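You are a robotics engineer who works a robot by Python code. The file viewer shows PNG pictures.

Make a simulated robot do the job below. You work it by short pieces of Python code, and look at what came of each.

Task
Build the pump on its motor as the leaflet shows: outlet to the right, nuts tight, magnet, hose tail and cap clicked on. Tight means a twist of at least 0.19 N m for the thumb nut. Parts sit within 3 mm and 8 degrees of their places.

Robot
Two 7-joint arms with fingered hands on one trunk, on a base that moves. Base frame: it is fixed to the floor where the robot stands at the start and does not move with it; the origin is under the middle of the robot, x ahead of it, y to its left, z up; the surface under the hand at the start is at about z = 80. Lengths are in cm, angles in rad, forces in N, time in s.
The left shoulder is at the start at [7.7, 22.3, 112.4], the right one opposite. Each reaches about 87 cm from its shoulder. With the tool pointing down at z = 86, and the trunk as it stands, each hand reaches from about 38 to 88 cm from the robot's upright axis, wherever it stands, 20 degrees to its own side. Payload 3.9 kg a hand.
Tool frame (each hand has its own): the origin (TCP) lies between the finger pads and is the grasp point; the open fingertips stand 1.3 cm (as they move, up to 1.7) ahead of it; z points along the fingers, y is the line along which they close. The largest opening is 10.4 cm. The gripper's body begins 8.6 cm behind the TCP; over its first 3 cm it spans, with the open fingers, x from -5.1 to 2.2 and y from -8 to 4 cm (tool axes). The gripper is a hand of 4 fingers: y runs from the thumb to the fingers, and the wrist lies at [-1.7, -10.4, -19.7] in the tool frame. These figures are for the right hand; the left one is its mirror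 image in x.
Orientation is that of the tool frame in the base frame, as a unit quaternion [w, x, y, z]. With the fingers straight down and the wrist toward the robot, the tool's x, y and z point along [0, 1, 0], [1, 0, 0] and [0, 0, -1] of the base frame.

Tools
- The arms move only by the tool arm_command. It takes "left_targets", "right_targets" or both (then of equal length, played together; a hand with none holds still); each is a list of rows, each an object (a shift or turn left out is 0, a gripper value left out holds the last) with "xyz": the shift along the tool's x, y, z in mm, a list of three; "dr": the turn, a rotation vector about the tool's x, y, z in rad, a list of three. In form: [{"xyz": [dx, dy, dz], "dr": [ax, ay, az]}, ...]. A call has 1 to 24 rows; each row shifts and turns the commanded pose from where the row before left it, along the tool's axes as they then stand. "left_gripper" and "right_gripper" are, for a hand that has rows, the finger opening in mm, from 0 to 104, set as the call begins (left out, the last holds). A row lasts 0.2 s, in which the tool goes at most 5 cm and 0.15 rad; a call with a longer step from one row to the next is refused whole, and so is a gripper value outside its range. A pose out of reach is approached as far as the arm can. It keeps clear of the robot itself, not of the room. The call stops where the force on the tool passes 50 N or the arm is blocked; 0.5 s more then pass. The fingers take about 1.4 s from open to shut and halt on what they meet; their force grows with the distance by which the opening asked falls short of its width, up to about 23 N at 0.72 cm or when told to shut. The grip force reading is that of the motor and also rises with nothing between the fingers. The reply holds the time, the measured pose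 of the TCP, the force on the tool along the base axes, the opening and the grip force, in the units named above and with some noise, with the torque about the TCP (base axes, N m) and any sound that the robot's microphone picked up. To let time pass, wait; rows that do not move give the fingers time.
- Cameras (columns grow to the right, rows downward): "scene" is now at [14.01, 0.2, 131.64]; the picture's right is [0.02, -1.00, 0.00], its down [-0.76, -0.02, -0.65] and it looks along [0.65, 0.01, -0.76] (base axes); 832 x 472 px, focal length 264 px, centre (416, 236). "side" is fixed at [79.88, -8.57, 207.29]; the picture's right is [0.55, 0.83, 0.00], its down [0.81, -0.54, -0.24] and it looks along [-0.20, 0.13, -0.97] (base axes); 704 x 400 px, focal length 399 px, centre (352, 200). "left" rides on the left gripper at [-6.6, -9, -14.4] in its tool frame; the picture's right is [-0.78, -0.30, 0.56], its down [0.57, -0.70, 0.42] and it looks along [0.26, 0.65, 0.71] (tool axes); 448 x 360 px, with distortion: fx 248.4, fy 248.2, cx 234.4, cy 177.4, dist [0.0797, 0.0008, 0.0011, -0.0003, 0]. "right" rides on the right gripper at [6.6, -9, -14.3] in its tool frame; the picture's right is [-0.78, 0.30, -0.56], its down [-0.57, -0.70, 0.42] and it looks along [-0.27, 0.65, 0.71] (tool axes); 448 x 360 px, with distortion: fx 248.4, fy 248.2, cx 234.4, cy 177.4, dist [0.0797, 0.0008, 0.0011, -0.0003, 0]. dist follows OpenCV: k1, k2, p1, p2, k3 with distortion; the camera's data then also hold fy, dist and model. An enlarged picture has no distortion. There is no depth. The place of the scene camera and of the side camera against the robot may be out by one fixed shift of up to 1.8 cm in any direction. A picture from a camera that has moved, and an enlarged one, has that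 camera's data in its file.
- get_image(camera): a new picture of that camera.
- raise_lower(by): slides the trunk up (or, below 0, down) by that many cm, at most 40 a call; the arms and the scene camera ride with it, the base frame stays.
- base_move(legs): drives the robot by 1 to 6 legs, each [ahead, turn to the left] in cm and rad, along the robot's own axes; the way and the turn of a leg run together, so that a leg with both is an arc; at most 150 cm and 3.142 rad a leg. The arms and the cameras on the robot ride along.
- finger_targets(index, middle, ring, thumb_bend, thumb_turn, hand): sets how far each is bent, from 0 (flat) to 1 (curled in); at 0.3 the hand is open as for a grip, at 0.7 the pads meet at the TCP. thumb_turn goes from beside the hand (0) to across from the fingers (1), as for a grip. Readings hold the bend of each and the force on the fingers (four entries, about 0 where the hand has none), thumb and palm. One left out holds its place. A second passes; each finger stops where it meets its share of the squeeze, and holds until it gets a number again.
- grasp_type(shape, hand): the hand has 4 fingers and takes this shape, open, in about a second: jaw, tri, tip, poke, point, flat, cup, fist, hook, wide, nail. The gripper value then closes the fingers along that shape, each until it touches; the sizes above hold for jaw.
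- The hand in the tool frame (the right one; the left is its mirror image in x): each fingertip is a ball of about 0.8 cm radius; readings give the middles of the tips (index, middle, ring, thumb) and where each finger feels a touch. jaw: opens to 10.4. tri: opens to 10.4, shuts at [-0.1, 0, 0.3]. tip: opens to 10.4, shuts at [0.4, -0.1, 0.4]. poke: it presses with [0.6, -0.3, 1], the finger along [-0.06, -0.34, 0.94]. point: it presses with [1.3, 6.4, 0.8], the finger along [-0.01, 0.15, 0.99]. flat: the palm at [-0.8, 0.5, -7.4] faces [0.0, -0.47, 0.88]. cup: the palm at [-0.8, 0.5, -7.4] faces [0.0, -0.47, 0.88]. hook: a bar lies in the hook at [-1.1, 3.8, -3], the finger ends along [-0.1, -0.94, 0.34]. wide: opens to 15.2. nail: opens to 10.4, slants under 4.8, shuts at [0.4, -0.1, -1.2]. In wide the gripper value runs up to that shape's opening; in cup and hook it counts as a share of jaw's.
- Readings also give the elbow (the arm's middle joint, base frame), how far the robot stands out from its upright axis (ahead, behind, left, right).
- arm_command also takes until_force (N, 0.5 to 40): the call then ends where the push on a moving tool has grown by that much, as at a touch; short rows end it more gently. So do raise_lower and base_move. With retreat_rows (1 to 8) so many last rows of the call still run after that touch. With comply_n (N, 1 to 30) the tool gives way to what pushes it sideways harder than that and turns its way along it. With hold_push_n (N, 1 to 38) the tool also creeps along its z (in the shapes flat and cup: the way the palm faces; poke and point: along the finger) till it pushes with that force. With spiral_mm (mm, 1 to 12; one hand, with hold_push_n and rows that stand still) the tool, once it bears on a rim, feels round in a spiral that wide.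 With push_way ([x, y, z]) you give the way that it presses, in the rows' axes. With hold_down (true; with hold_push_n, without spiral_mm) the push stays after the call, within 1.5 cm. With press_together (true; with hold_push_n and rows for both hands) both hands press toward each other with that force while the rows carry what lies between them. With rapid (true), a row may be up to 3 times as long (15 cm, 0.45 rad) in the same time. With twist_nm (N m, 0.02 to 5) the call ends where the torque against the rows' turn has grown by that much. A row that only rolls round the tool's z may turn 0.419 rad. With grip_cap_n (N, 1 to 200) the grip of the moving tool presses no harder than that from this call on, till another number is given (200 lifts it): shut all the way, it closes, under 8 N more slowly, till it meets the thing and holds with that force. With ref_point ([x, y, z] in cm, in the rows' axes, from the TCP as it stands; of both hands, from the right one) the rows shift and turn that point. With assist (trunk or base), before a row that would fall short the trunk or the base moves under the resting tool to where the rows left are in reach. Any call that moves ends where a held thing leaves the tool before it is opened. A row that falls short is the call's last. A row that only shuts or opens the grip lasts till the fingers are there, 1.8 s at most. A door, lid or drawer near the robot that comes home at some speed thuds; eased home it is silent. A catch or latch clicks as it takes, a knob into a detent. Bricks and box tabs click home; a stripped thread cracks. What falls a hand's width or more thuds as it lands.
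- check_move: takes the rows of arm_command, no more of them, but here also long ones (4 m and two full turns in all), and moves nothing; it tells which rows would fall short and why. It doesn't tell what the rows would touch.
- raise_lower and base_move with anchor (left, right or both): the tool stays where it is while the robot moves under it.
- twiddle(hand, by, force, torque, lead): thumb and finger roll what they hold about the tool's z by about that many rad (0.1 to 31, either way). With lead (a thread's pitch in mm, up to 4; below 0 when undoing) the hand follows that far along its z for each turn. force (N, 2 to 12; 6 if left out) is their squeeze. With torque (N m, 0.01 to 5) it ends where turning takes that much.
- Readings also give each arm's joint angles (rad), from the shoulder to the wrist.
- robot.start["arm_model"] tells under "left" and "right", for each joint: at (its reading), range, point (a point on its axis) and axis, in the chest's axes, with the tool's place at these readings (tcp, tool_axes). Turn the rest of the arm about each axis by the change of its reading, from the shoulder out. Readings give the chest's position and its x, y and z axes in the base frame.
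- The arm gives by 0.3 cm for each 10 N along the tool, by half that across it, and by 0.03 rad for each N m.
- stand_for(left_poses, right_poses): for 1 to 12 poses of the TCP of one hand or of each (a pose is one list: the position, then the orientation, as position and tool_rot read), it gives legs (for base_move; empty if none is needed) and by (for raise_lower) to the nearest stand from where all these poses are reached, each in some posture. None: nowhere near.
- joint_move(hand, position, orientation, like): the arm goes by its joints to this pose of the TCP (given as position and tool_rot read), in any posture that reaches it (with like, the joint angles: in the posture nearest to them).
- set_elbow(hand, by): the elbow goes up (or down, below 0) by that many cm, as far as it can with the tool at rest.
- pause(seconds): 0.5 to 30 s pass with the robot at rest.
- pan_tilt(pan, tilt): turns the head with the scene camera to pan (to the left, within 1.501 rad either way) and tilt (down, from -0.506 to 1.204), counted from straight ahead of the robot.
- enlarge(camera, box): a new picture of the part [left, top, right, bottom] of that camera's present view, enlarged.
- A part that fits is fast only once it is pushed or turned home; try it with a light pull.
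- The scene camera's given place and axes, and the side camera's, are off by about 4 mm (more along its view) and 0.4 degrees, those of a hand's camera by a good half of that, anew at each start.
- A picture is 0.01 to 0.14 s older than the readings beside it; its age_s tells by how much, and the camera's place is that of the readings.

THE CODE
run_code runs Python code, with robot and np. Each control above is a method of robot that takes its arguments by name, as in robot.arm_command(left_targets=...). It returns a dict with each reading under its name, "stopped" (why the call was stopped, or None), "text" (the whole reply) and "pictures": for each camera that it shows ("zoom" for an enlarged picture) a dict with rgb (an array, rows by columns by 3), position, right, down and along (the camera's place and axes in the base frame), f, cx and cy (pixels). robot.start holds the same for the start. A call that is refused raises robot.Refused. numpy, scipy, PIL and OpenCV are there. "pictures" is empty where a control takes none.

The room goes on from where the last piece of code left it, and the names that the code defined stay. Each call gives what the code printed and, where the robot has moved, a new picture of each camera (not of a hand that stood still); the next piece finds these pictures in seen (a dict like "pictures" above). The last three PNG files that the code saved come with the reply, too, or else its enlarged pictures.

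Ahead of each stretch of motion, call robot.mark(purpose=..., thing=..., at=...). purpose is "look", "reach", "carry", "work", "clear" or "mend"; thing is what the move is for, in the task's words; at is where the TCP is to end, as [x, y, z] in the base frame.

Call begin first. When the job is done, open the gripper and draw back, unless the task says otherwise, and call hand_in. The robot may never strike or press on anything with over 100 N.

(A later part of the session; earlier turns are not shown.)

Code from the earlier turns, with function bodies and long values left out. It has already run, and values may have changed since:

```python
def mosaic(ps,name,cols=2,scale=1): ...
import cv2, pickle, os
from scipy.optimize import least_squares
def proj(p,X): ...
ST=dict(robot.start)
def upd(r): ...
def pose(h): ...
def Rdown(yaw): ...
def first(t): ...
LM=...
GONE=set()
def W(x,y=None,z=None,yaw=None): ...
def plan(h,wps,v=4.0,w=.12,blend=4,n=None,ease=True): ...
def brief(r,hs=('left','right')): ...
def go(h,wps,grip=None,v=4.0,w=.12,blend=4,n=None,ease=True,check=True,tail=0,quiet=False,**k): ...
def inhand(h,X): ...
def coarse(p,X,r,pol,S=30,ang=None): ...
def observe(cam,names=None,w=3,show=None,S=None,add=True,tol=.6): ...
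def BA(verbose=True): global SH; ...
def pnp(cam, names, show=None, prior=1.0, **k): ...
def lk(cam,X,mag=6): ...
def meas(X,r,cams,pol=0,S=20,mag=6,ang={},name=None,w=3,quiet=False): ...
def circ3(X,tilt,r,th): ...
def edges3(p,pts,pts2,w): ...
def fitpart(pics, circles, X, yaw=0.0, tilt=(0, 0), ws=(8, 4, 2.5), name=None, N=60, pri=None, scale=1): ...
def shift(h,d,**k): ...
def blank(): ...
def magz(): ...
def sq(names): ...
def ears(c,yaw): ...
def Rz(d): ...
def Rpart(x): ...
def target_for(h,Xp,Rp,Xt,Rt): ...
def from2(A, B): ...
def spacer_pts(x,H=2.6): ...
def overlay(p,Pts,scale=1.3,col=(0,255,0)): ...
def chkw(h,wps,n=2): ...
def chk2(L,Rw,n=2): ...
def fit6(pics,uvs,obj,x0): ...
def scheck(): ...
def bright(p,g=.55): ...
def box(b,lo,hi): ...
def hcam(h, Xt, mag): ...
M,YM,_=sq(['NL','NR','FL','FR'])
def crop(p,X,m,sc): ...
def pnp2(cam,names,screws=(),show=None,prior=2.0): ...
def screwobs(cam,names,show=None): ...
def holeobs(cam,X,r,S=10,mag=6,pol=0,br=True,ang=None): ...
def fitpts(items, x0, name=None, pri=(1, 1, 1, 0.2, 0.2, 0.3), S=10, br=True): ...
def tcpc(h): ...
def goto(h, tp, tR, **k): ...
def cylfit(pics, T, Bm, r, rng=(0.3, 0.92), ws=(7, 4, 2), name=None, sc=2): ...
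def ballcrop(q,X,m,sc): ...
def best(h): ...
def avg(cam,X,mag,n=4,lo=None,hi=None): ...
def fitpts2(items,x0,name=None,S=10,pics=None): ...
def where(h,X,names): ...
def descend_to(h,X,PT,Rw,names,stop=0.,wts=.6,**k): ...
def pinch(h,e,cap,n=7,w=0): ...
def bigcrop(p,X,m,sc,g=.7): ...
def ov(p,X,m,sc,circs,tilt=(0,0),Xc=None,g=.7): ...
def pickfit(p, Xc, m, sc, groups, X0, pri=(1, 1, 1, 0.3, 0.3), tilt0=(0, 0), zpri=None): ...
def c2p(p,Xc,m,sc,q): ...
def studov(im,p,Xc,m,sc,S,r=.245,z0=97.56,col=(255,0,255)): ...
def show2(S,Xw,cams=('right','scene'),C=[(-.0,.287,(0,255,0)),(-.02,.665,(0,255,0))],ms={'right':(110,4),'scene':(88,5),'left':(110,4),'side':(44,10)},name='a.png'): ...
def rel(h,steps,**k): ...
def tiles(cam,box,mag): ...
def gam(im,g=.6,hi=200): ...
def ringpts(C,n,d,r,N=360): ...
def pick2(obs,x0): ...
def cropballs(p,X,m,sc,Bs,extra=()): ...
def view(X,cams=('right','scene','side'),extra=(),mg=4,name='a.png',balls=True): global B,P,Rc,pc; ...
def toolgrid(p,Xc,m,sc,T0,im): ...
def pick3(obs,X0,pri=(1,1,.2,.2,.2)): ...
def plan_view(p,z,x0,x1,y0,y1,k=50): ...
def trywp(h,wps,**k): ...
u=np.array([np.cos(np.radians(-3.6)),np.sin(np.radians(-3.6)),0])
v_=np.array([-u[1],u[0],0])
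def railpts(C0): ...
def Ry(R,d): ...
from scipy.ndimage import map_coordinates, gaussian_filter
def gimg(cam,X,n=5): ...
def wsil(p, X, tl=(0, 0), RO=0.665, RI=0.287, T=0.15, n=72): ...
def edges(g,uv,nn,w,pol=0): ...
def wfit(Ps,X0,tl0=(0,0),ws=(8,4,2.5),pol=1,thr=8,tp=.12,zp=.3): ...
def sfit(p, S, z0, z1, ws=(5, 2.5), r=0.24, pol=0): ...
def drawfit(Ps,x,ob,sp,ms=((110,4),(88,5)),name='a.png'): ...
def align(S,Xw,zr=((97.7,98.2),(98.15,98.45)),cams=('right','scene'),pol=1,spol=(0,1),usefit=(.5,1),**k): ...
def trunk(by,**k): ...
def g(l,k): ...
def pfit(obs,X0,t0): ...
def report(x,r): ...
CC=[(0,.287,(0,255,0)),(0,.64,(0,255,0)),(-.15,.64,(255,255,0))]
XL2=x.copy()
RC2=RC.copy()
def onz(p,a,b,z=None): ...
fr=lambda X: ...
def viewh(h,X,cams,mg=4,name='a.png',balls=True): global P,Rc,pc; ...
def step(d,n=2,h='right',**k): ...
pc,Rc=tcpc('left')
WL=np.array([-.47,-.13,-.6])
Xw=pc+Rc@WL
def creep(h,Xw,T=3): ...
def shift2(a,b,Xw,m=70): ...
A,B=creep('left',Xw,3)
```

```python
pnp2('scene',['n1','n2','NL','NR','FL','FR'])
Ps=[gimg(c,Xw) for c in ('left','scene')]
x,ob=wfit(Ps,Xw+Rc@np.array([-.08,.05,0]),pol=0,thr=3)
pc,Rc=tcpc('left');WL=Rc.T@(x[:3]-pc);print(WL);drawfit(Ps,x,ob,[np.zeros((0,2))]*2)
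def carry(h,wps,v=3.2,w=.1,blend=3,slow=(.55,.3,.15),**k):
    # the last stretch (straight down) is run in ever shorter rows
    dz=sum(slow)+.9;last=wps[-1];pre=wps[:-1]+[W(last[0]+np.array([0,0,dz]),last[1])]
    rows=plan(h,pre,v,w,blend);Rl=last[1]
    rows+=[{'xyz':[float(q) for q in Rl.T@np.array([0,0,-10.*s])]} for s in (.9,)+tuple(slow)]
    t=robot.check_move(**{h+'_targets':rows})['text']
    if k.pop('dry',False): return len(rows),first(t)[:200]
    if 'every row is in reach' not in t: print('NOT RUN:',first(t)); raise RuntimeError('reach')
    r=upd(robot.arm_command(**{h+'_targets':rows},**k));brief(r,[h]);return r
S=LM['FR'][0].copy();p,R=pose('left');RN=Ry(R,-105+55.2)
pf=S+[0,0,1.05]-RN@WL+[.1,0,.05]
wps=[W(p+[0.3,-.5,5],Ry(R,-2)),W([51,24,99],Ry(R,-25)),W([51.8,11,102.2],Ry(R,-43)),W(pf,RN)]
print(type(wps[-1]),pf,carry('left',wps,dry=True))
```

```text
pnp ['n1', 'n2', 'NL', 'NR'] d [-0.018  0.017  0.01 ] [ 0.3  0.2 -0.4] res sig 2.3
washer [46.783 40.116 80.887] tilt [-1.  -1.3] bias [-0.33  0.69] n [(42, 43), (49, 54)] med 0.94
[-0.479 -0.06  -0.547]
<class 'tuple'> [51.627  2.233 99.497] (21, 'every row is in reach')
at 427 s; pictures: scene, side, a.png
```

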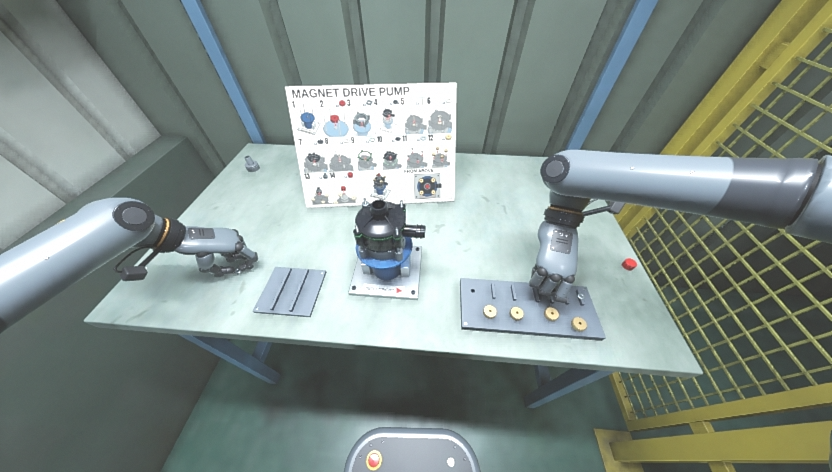

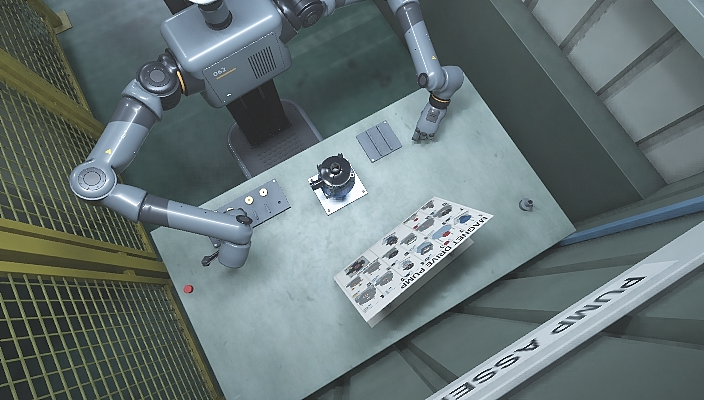

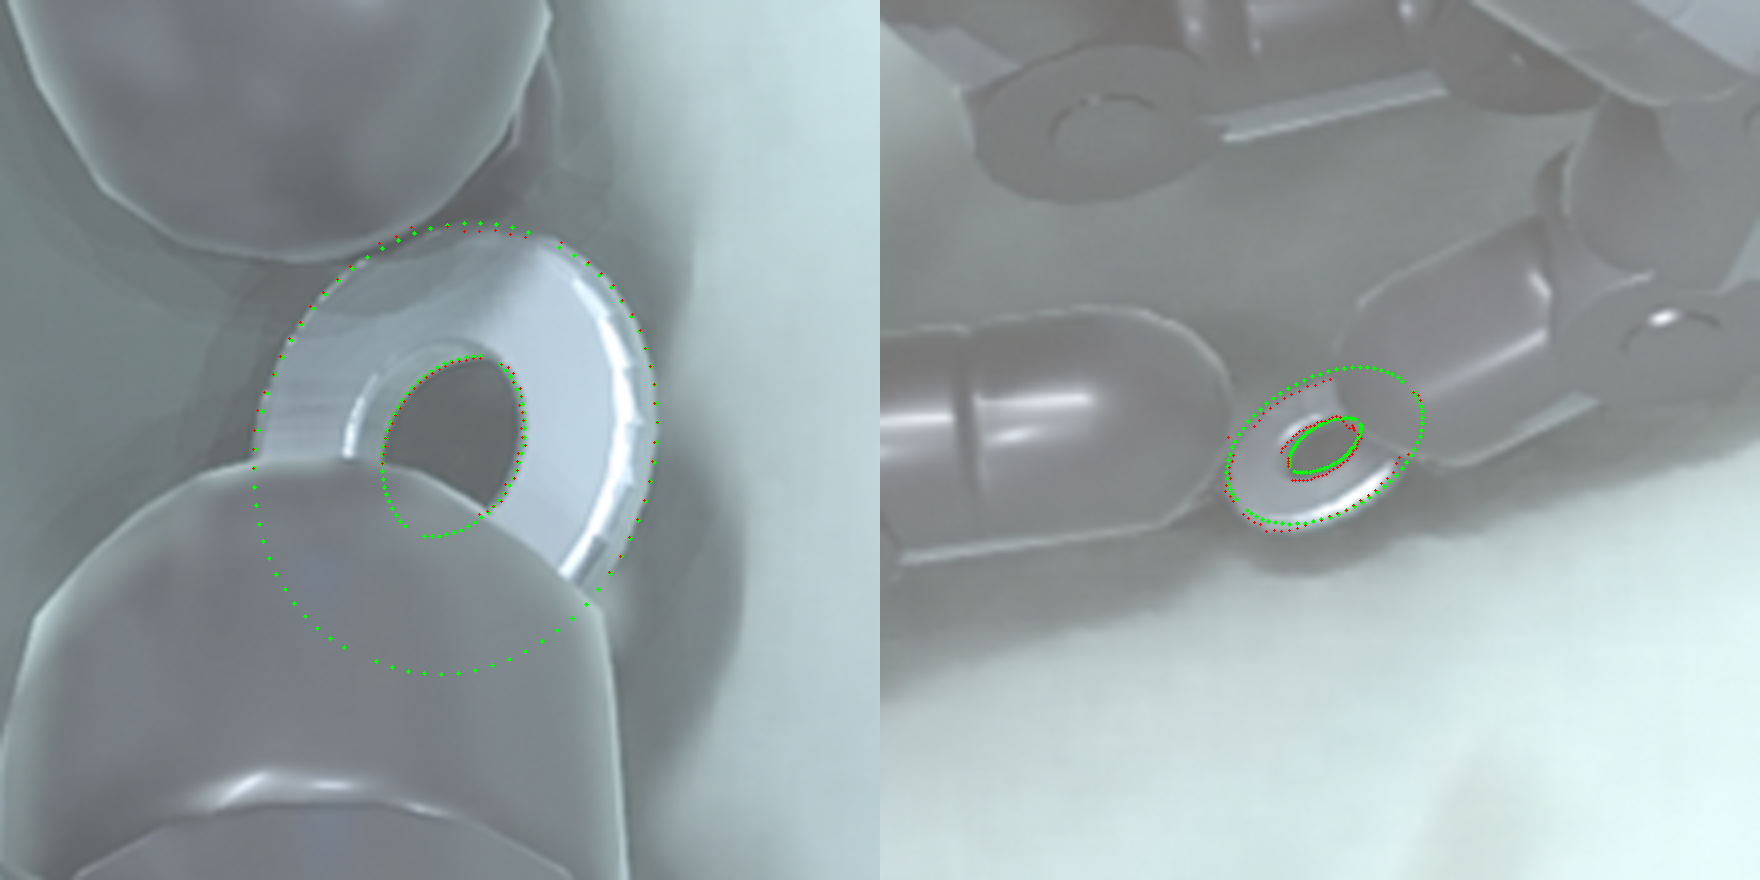

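```python
r=carry('left',wps)
pnp2('scene',['NL','NR','FL','n1','n2']);pnp2('left',['NL','NR','FL','FR']);pc,Rc=tcpc('left');Xw=pc+Rc@WL;print(pc,Xw,Xw-S)
P=show2(S,Xw,cams=('left','scene'))
```

```text
t 431.2 stopped None ["left joints allow a turn about the tool's z of: [2.443, -3.84]"] chest [0.04, 0.02, 112.85]
left [51.75  2.41 99.67] yaw -104.69 z-ax [0.019 0.038] F [0.1, -0.5, -0.1] M [0.0, 0.0, 0.0] w 0.69 gf 3.9 [2.7, 0.0, 0.0, 0.0, 2.9, 0.1]
   tips [[-0.82, 1.08, -1.15], [1.11, -0.29, -5.37], [3.03, -0.61, -6.05], [-0.1, -1.31, -1.34]] bend [0.75, 0.98, 1.0, 0.5, 1.0] q [1.07, 0.74, -0.63, 1.81, 1.74, -1.57, -0.64] [('left_touch', [[-0.34, 0.44, -0.45], None, None, [-0.02, -0.77, -0.44]])]
pnp ['NL', 'NR', 'n1', 'n2'] d [-0.015  0.014  0.011] [ 0.2  0.2 -0.4] res sig 2.24
pnp ['NL', 'NR', 'FL'] d [ 0.108 -0.005 -0.084] [-0.2  0.2 -0.2] res sig 0.19
[51.696  2.195 99.617] [ 51.238   2.354 100.161] [ 0.166 -0.036  1.216]
at 431 s; pictures: scene, left, side, a.png
```

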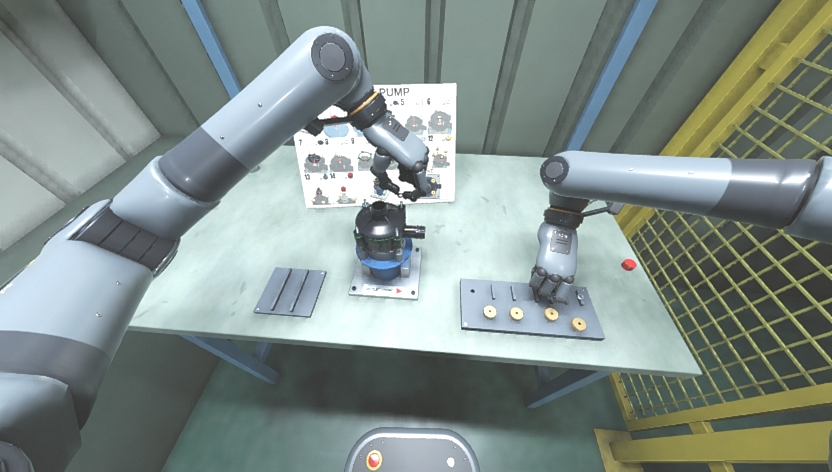

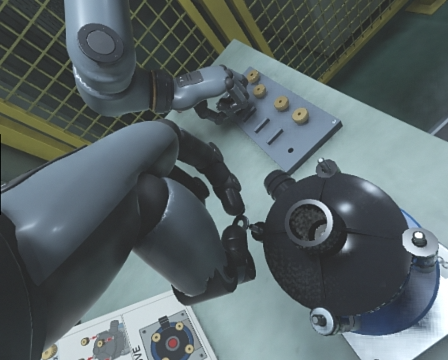

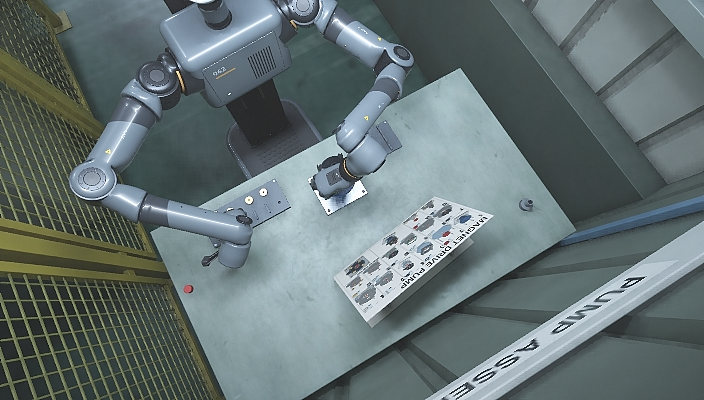

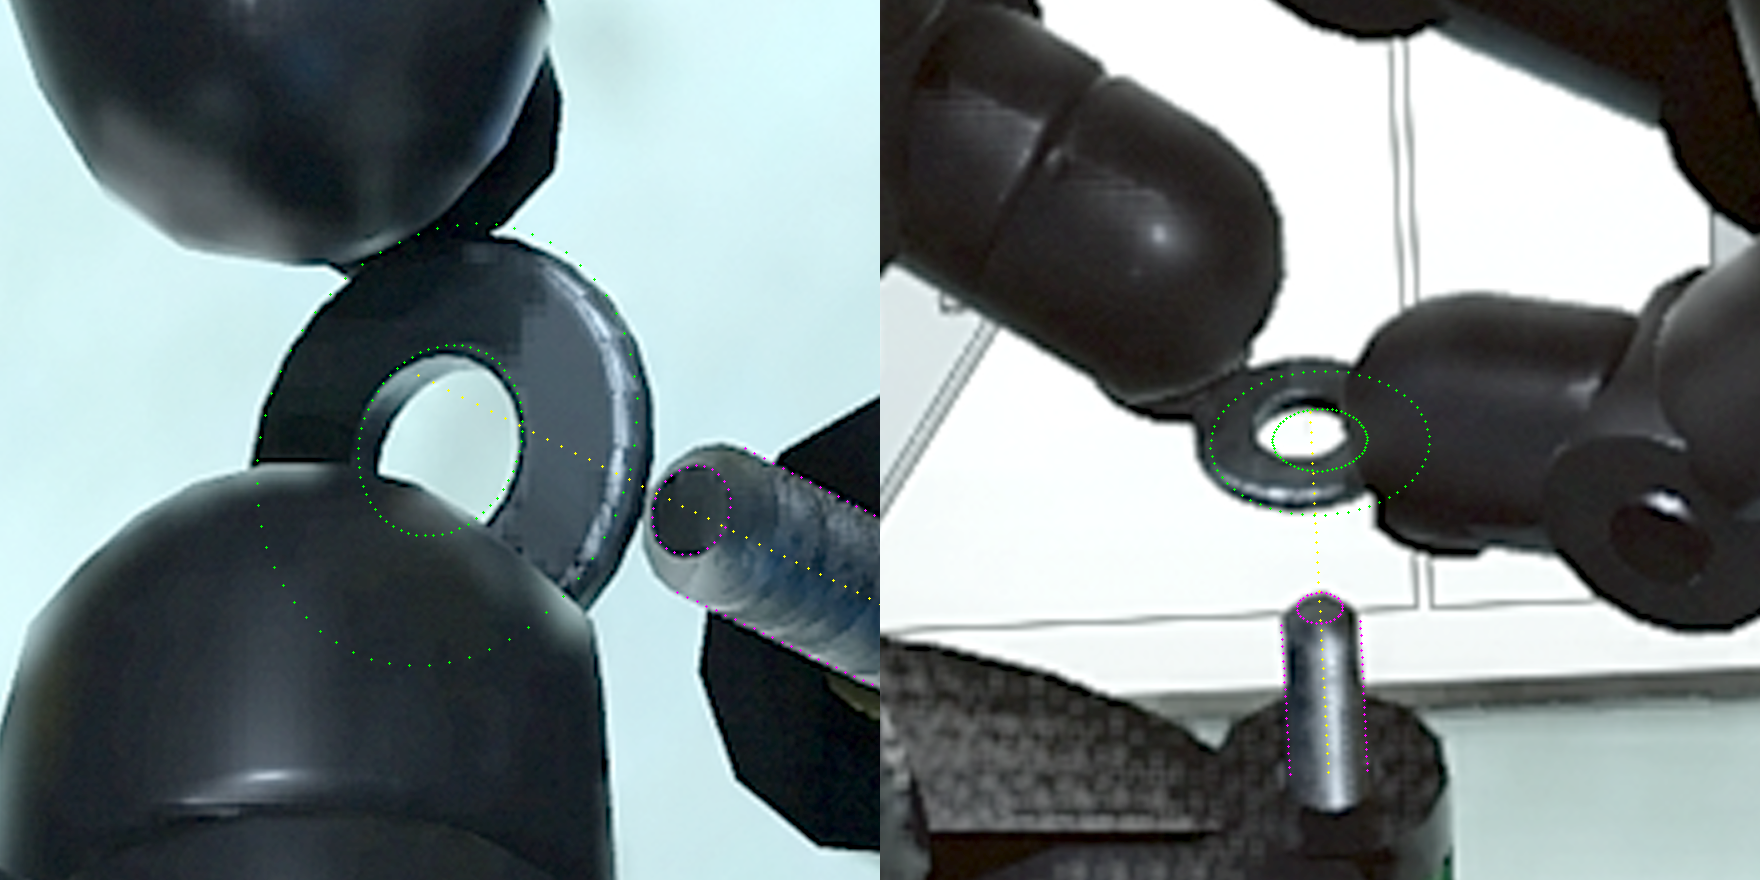

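```python
dray=(P['left']['position']-Xw);dray/=np.linalg.norm(dray)
kw=dict(cams=('left','scene'),usefit=(0,1),zr=((97.9,98.5),(98.3,98.65)))
x,e=align(S,Xw+.16*dray+[.02,0,0],**kw);WL=Rc.T@(x[:3]-pc);print(WL)
hgt=x[2]-.15-S[2]
if np.linalg.norm(e)<.5 and .8<hgt<1.4:
    d=np.r_[-e,-(hgt-.2)];r=rel('left',[d*[.6,.6,.35],d*[.4,.4,.35],d*[0,0,.2],d*[0,0,.1],[0,0,0]],quiet=True);print(r['stopped'],ST['left_finger forces'],r.get('left_touch'))
    pnp2('left',['NL','NR','FL']);pc,Rc=tcpc('left');Xw=pc+Rc@WL;print(Xw-S)
    x,e=align(S,Xw,**kw)
```

```text
washer [ 51.234   2.462 100.306] tilt [-1.   0.3] bias [-0.21  0.06] n [(39, 39), (40, 54)] med 0.14
washer [ 51.232   2.468 100.315] tilt [-0.9  0.2] bias [-0.22] n [(38, 39)] med 0.11
stud off 0.002 half width 0.248
washer [ 51.235   2.469 100.302] tilt [-1.2  0.2] bias [0.08] n [(39, 54)] med 0.26
stud off 0.012 half width 0.244
== washer - stud [0.164 0.067] per view [0.177 0.053] bottom over tip 1.211
[-0.509 -0.17  -0.687]
None [2.8, 0.1, 0.0, 0.0, 2.8, 0.0] [[-0.25, 0.5, -0.53], None, None, [-0.05, -0.85, -0.51]]
pnp ['NL', 'NR'] d [0.03  0.041 0.023] [-0.3 -0.  -0.2] res sig 0.14
[0.007 0.045 0.364]
washer [51.078  2.443 99.32 ] tilt [-0.7  0.3] bias [-0.15  0.04] n [(26, 26), (33, 56)] med 0.31
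washer [51.075  2.449 99.329] tilt [-0.5 -0. ] bias [-0.13] n [(26, 26)] med 0.26
stud off -0.002 half width 0.250
washer [51.081  2.441 99.319] tilt [-1.   0.5] bias [0.04] n [(33, 56)] med 0.28
stud off 0.012 half width 0.236
== washer - stud [0.011 0.039] per view [0.025 0.038] bottom over tip 0.225
at 432 s; pictures: scene, left, side, a.png
```

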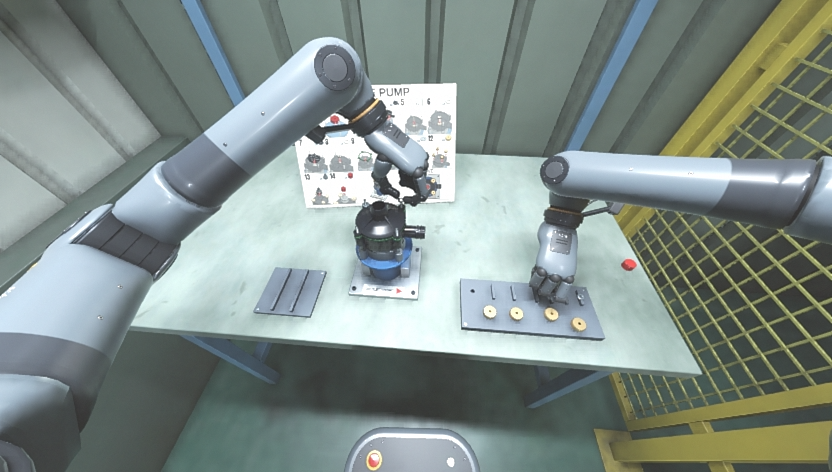

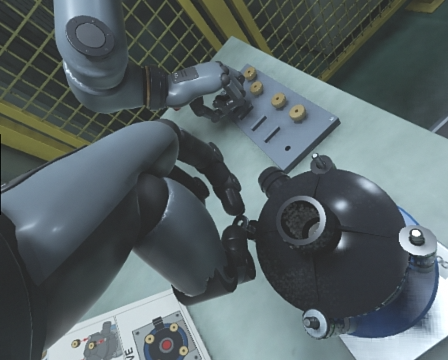

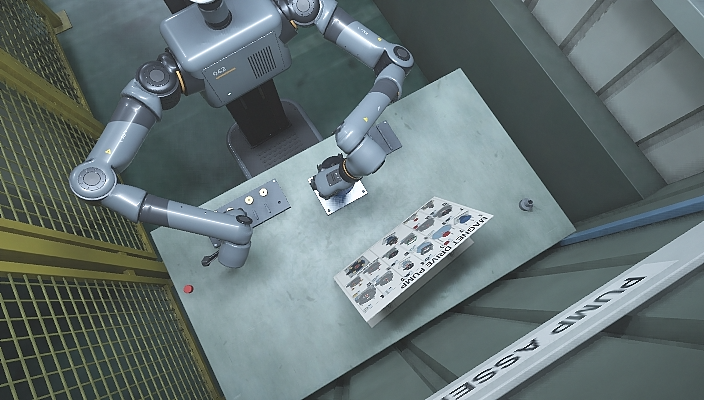

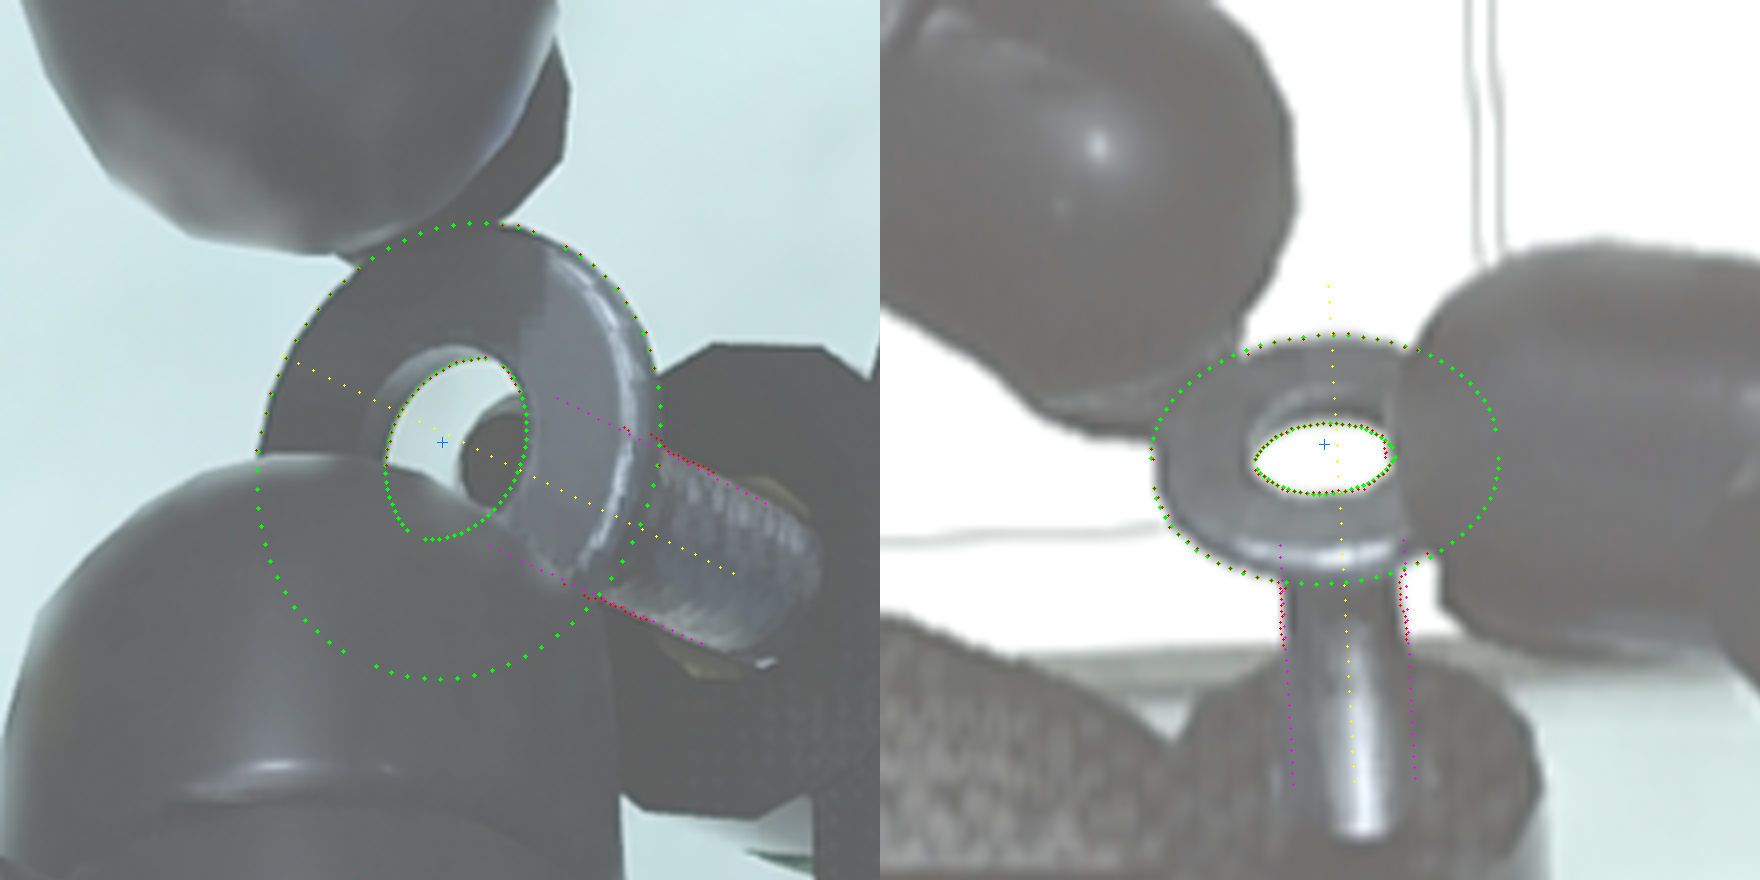

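```python
def trunk(by,h='right',**k):
    p0=pose(h)[0];r=upd(robot.raise_lower(by=by,**k));print('t',r['clock'],r['stopped'],'moved',pose(h)[0]-p0,'F',ST[h+'_wrist_force'],'w',ST[h+'_grip_width'],ST[h+'_finger forces'],r.get(h+'_touch'),ST['chest position']);return r
trunk(-.36,'left')
pnp2('scene',['NL','NR','n1','n2']);pnp2('left',['NL','NR','FL']);pc,Rc=tcpc('left');Xw=pc+Rc@WL;print(Xw-S)
x,e=align(S,Xw,**kw)
```

```text
t 433.1 None moved [-0.05  0.09 -0.5 ] F [-0.7, 0.0, 0.4] w 0.68 [3.2, 0.0, 0.1, 0.0, 2.6, 0.1] [[-0.27, 0.51, -0.5], None, None, [-0.19, -0.71, -0.44]] [0.01, 0.06, 112.37]
pnp ['NL', 'NR', 'n1', 'n2'] d [-0.011  0.012  0.012] [ 0.2  0.3 -0.3] res sig 2.21
pnp ['NL', 'NR', 'FL'] d [-0.033 -0.036  0.01 ] [0.4 0.1 0.3] res sig 0.24
[ 0.017  0.104 -0.007]
washer [51.075  2.47  98.93 ] tilt [ 0.4 -1.1] bias [-0.05  0.17] n [(21, 0), (33, 20)] med 0.25
washer [51.075  2.472 98.933] tilt [ 0.6 -1.4] bias [-0.09] n [(21, 0)] med 0.29
stud off -0.005 half width 0.212
washer [51.078  2.471 98.933] tilt [-0.2 -0.9] bias [0.16] n [(33, 20)] med 0.25
stud off 0.042 half width 0.279
== washer - stud [0.02  0.039] per view [0.033 0.037] bottom over tip -0.165
at 433 s; pictures: scene, right, left, side, a.png
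```

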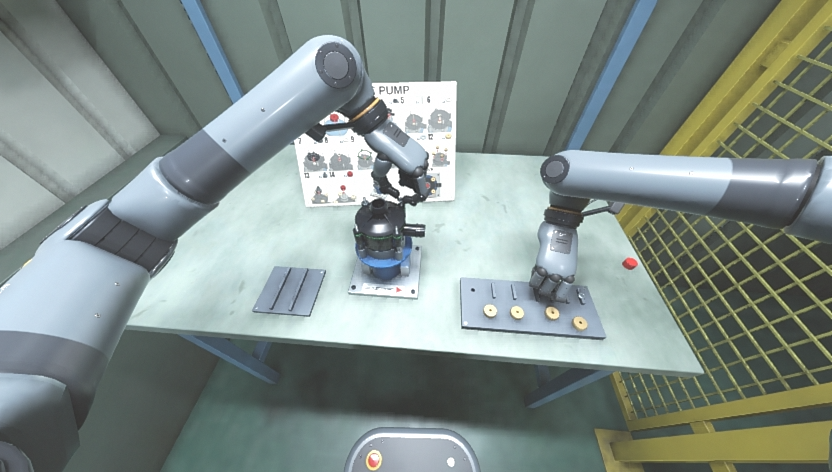

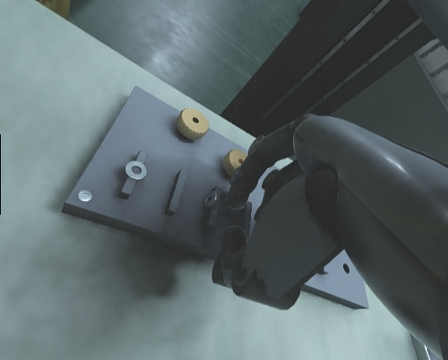

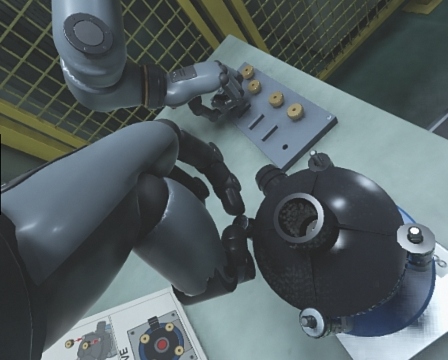

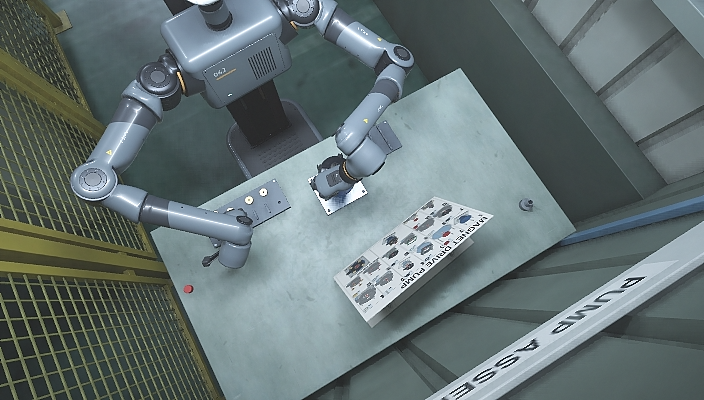

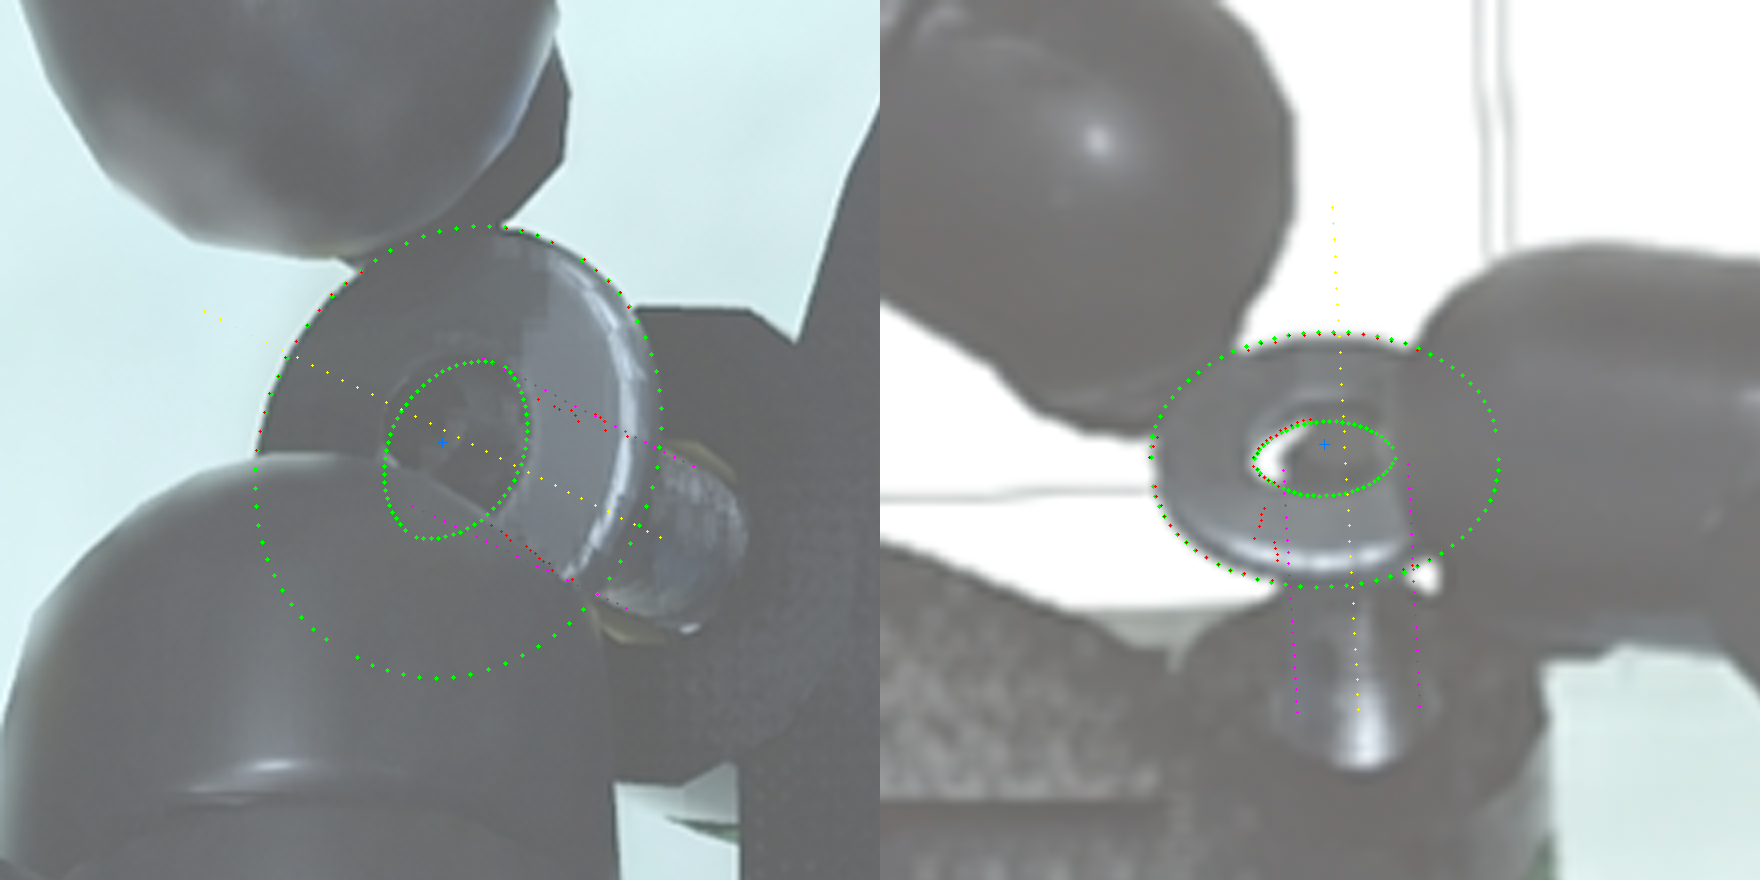

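```python
r=step([-.015,-.07,-.36],n=2,h='left')
p,R=pose('left')
robot.mark(purpose='clear',thing='steel washer',at=[56,40,102])
if r['stopped'] is None:
    r=rel('left',[[0,0,0],[0,0,0],[0,0,.5],[0,0,1.4],[0,0,1.6],[0,0,.6]],grip=15)
Xs=np.array([S[0],S[1],97.68]);pnp2('left',['NL','NR','FL','FR'])
P=show2(S,Xs,cams=('left','scene'))
```

```text
t 433.9 None moved [ 0.03 -0.03 -0.43] F [0.7, -0.5, -0.3] w 0.68 [3.0, 0.0, 0.1, 0.0, 2.9, 0.0] [[-0.3, 0.47, -0.53], None, None, [-0.13, -0.71, -0.45]]
t 436.1 stopped None ["left joints allow a turn about the tool's z of: [2.269, -3.84]"] chest [0.03, 0.06, 112.37]
left [ 51.51   2.21 101.96] yaw -104.59 z-ax [0.01  0.045] F [0.3, -0.4, 0.6] M [-0.02, -0.01, 0.02] w 1.57 gf 0.1 [0.0, 0.1, 0.0, 0.0, 0.1, 0.0]
   tips [[-0.9, 1.45, -1.16], [1.03, -0.29, -4.61], [3.02, -0.73, -5.38], [0.02, -1.7, -1.3]] bend [0.73, 0.93, 0.95, 0.5, 1.0] q [1.13, 0.75, -0.62, 1.79, 1.79, -1.6, -0.61] []
pnp ['NL', 'NR', 'FL'] d [0.111 0.016 0.06 ] [-0.   0.1 -0.1] res sig 0.13
at 436 s; pictures: scene, left, side, a.png
```

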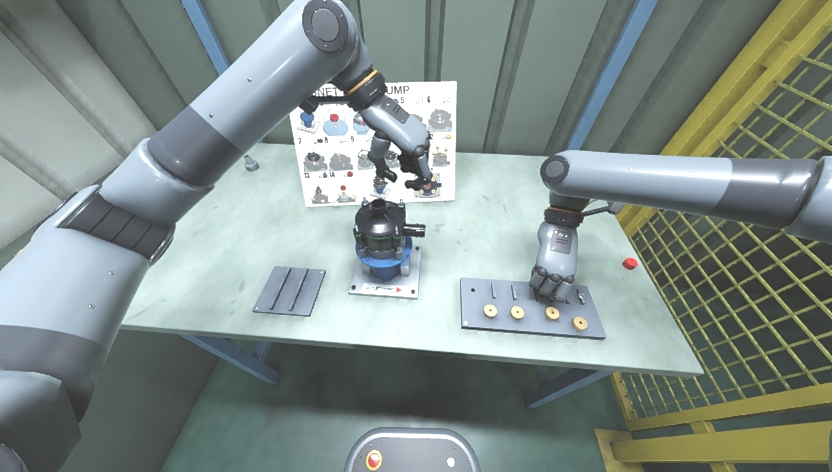

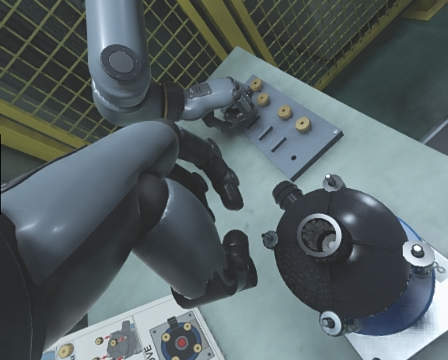

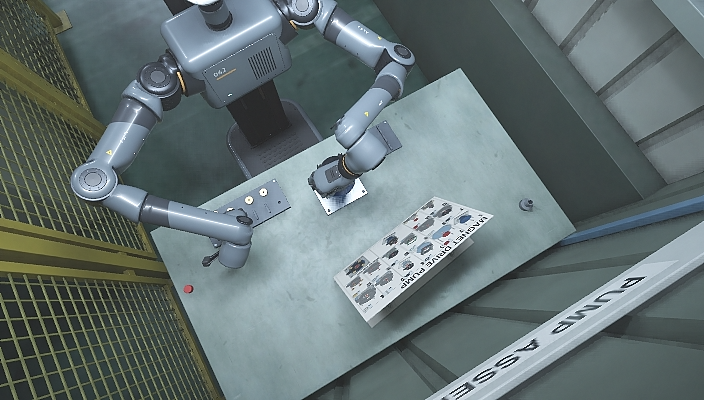

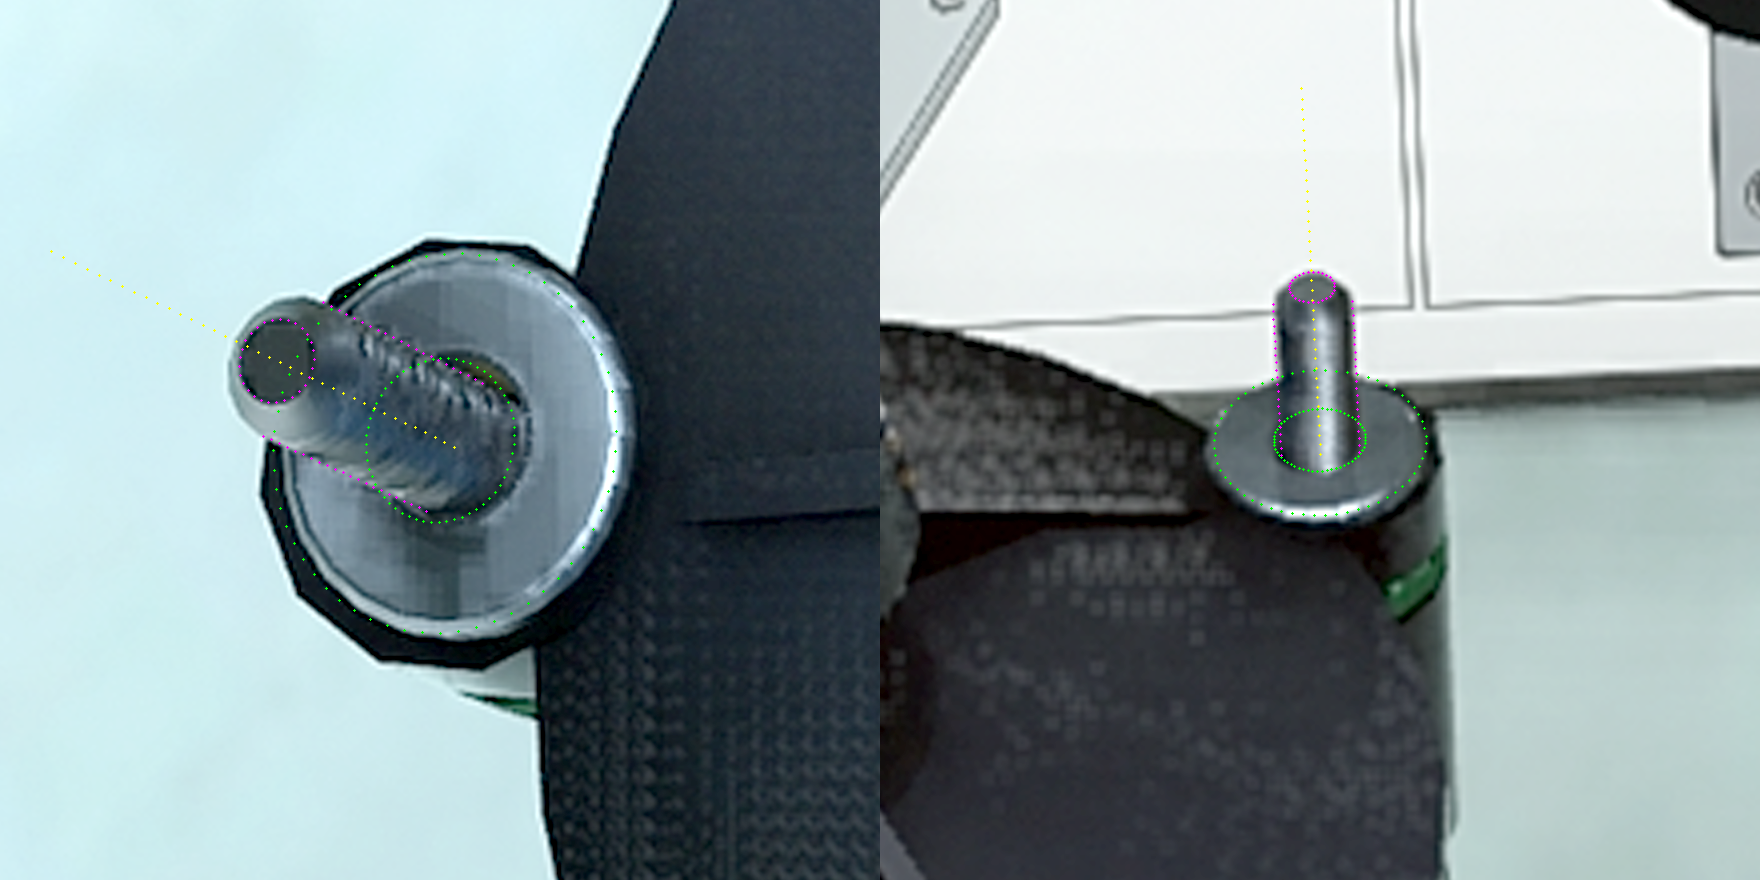

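```python
robot.mark(purpose='clear',thing='steel washer',at=[51,35,103])
p,R=pose('left');wl=[W(p+[.3,3,2],Rdown(-103)),W([51,35,103],Rdown(-75))]
r=go('left',wl,v=4.5,blend=3)
pnp2('left',['NL','NR','FL','FR'])
pnp2('right',['n4','s4','n3']);pc,Rc=tcpc('right');T=np.array(ST['right_fingertips'])-[.07,.1,.14]
print('index',fr(pc+Rc@T[0]),'thumb',fr(pc+Rc@T[3]))
Xl=RC2+XL2[:3]*0+(-.45*u-.5*v_+[0,0,-.27]);Pr=avg('right',Xl,4,3,lo=5,hi=130)
mosaic([ov(Pr,XL2[:3],150,3,CC,XL2[3:],Xc=Xl),crop(avg('left',M,3,2,lo=5,hi=170),M,150,3)],'a.png',2)
```

```text
t 438.4 stopped None ["left joints allow a turn about the tool's z of: [2.269, -3.491]"] chest [-0.06, -0.05, 112.58]
left [ 51.22  34.97 103.08] yaw -75.41 z-ax [ 0.008 -0.001] F [0.4, -0.7, 0.0] M [0.02, -0.02, -0.03] w 1.57 gf 0.0 [0.1, 0.0, 0.0, 0.0, 0.1, 0.0]
   tips [[-0.9, 1.45, -1.16], [1.03, -0.29, -4.61], [3.02, -0.73, -5.38], [0.02, -1.7, -1.3]] bend [0.73, 0.93, 0.95, 0.5, 1.0] q [0.52, 1.39, -0.05, 1.76, 2.03, -1.6, -0.81] []
pnp ['NL', 'NR', 'FR'] d [ 0.09  -0.01  -0.022] [ 0.3 -0.   0. ] res sig 0.4
pnp ['n4', 's4'] d [-0.044 -0.212  0.201] [ 0.6 -0.4 -0.6] res sig 0.47
index [-0.2   0.71  1.71] thumb [2.85 0.85 1.65]
at 438 s; pictures: scene, left, side, a.png
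```

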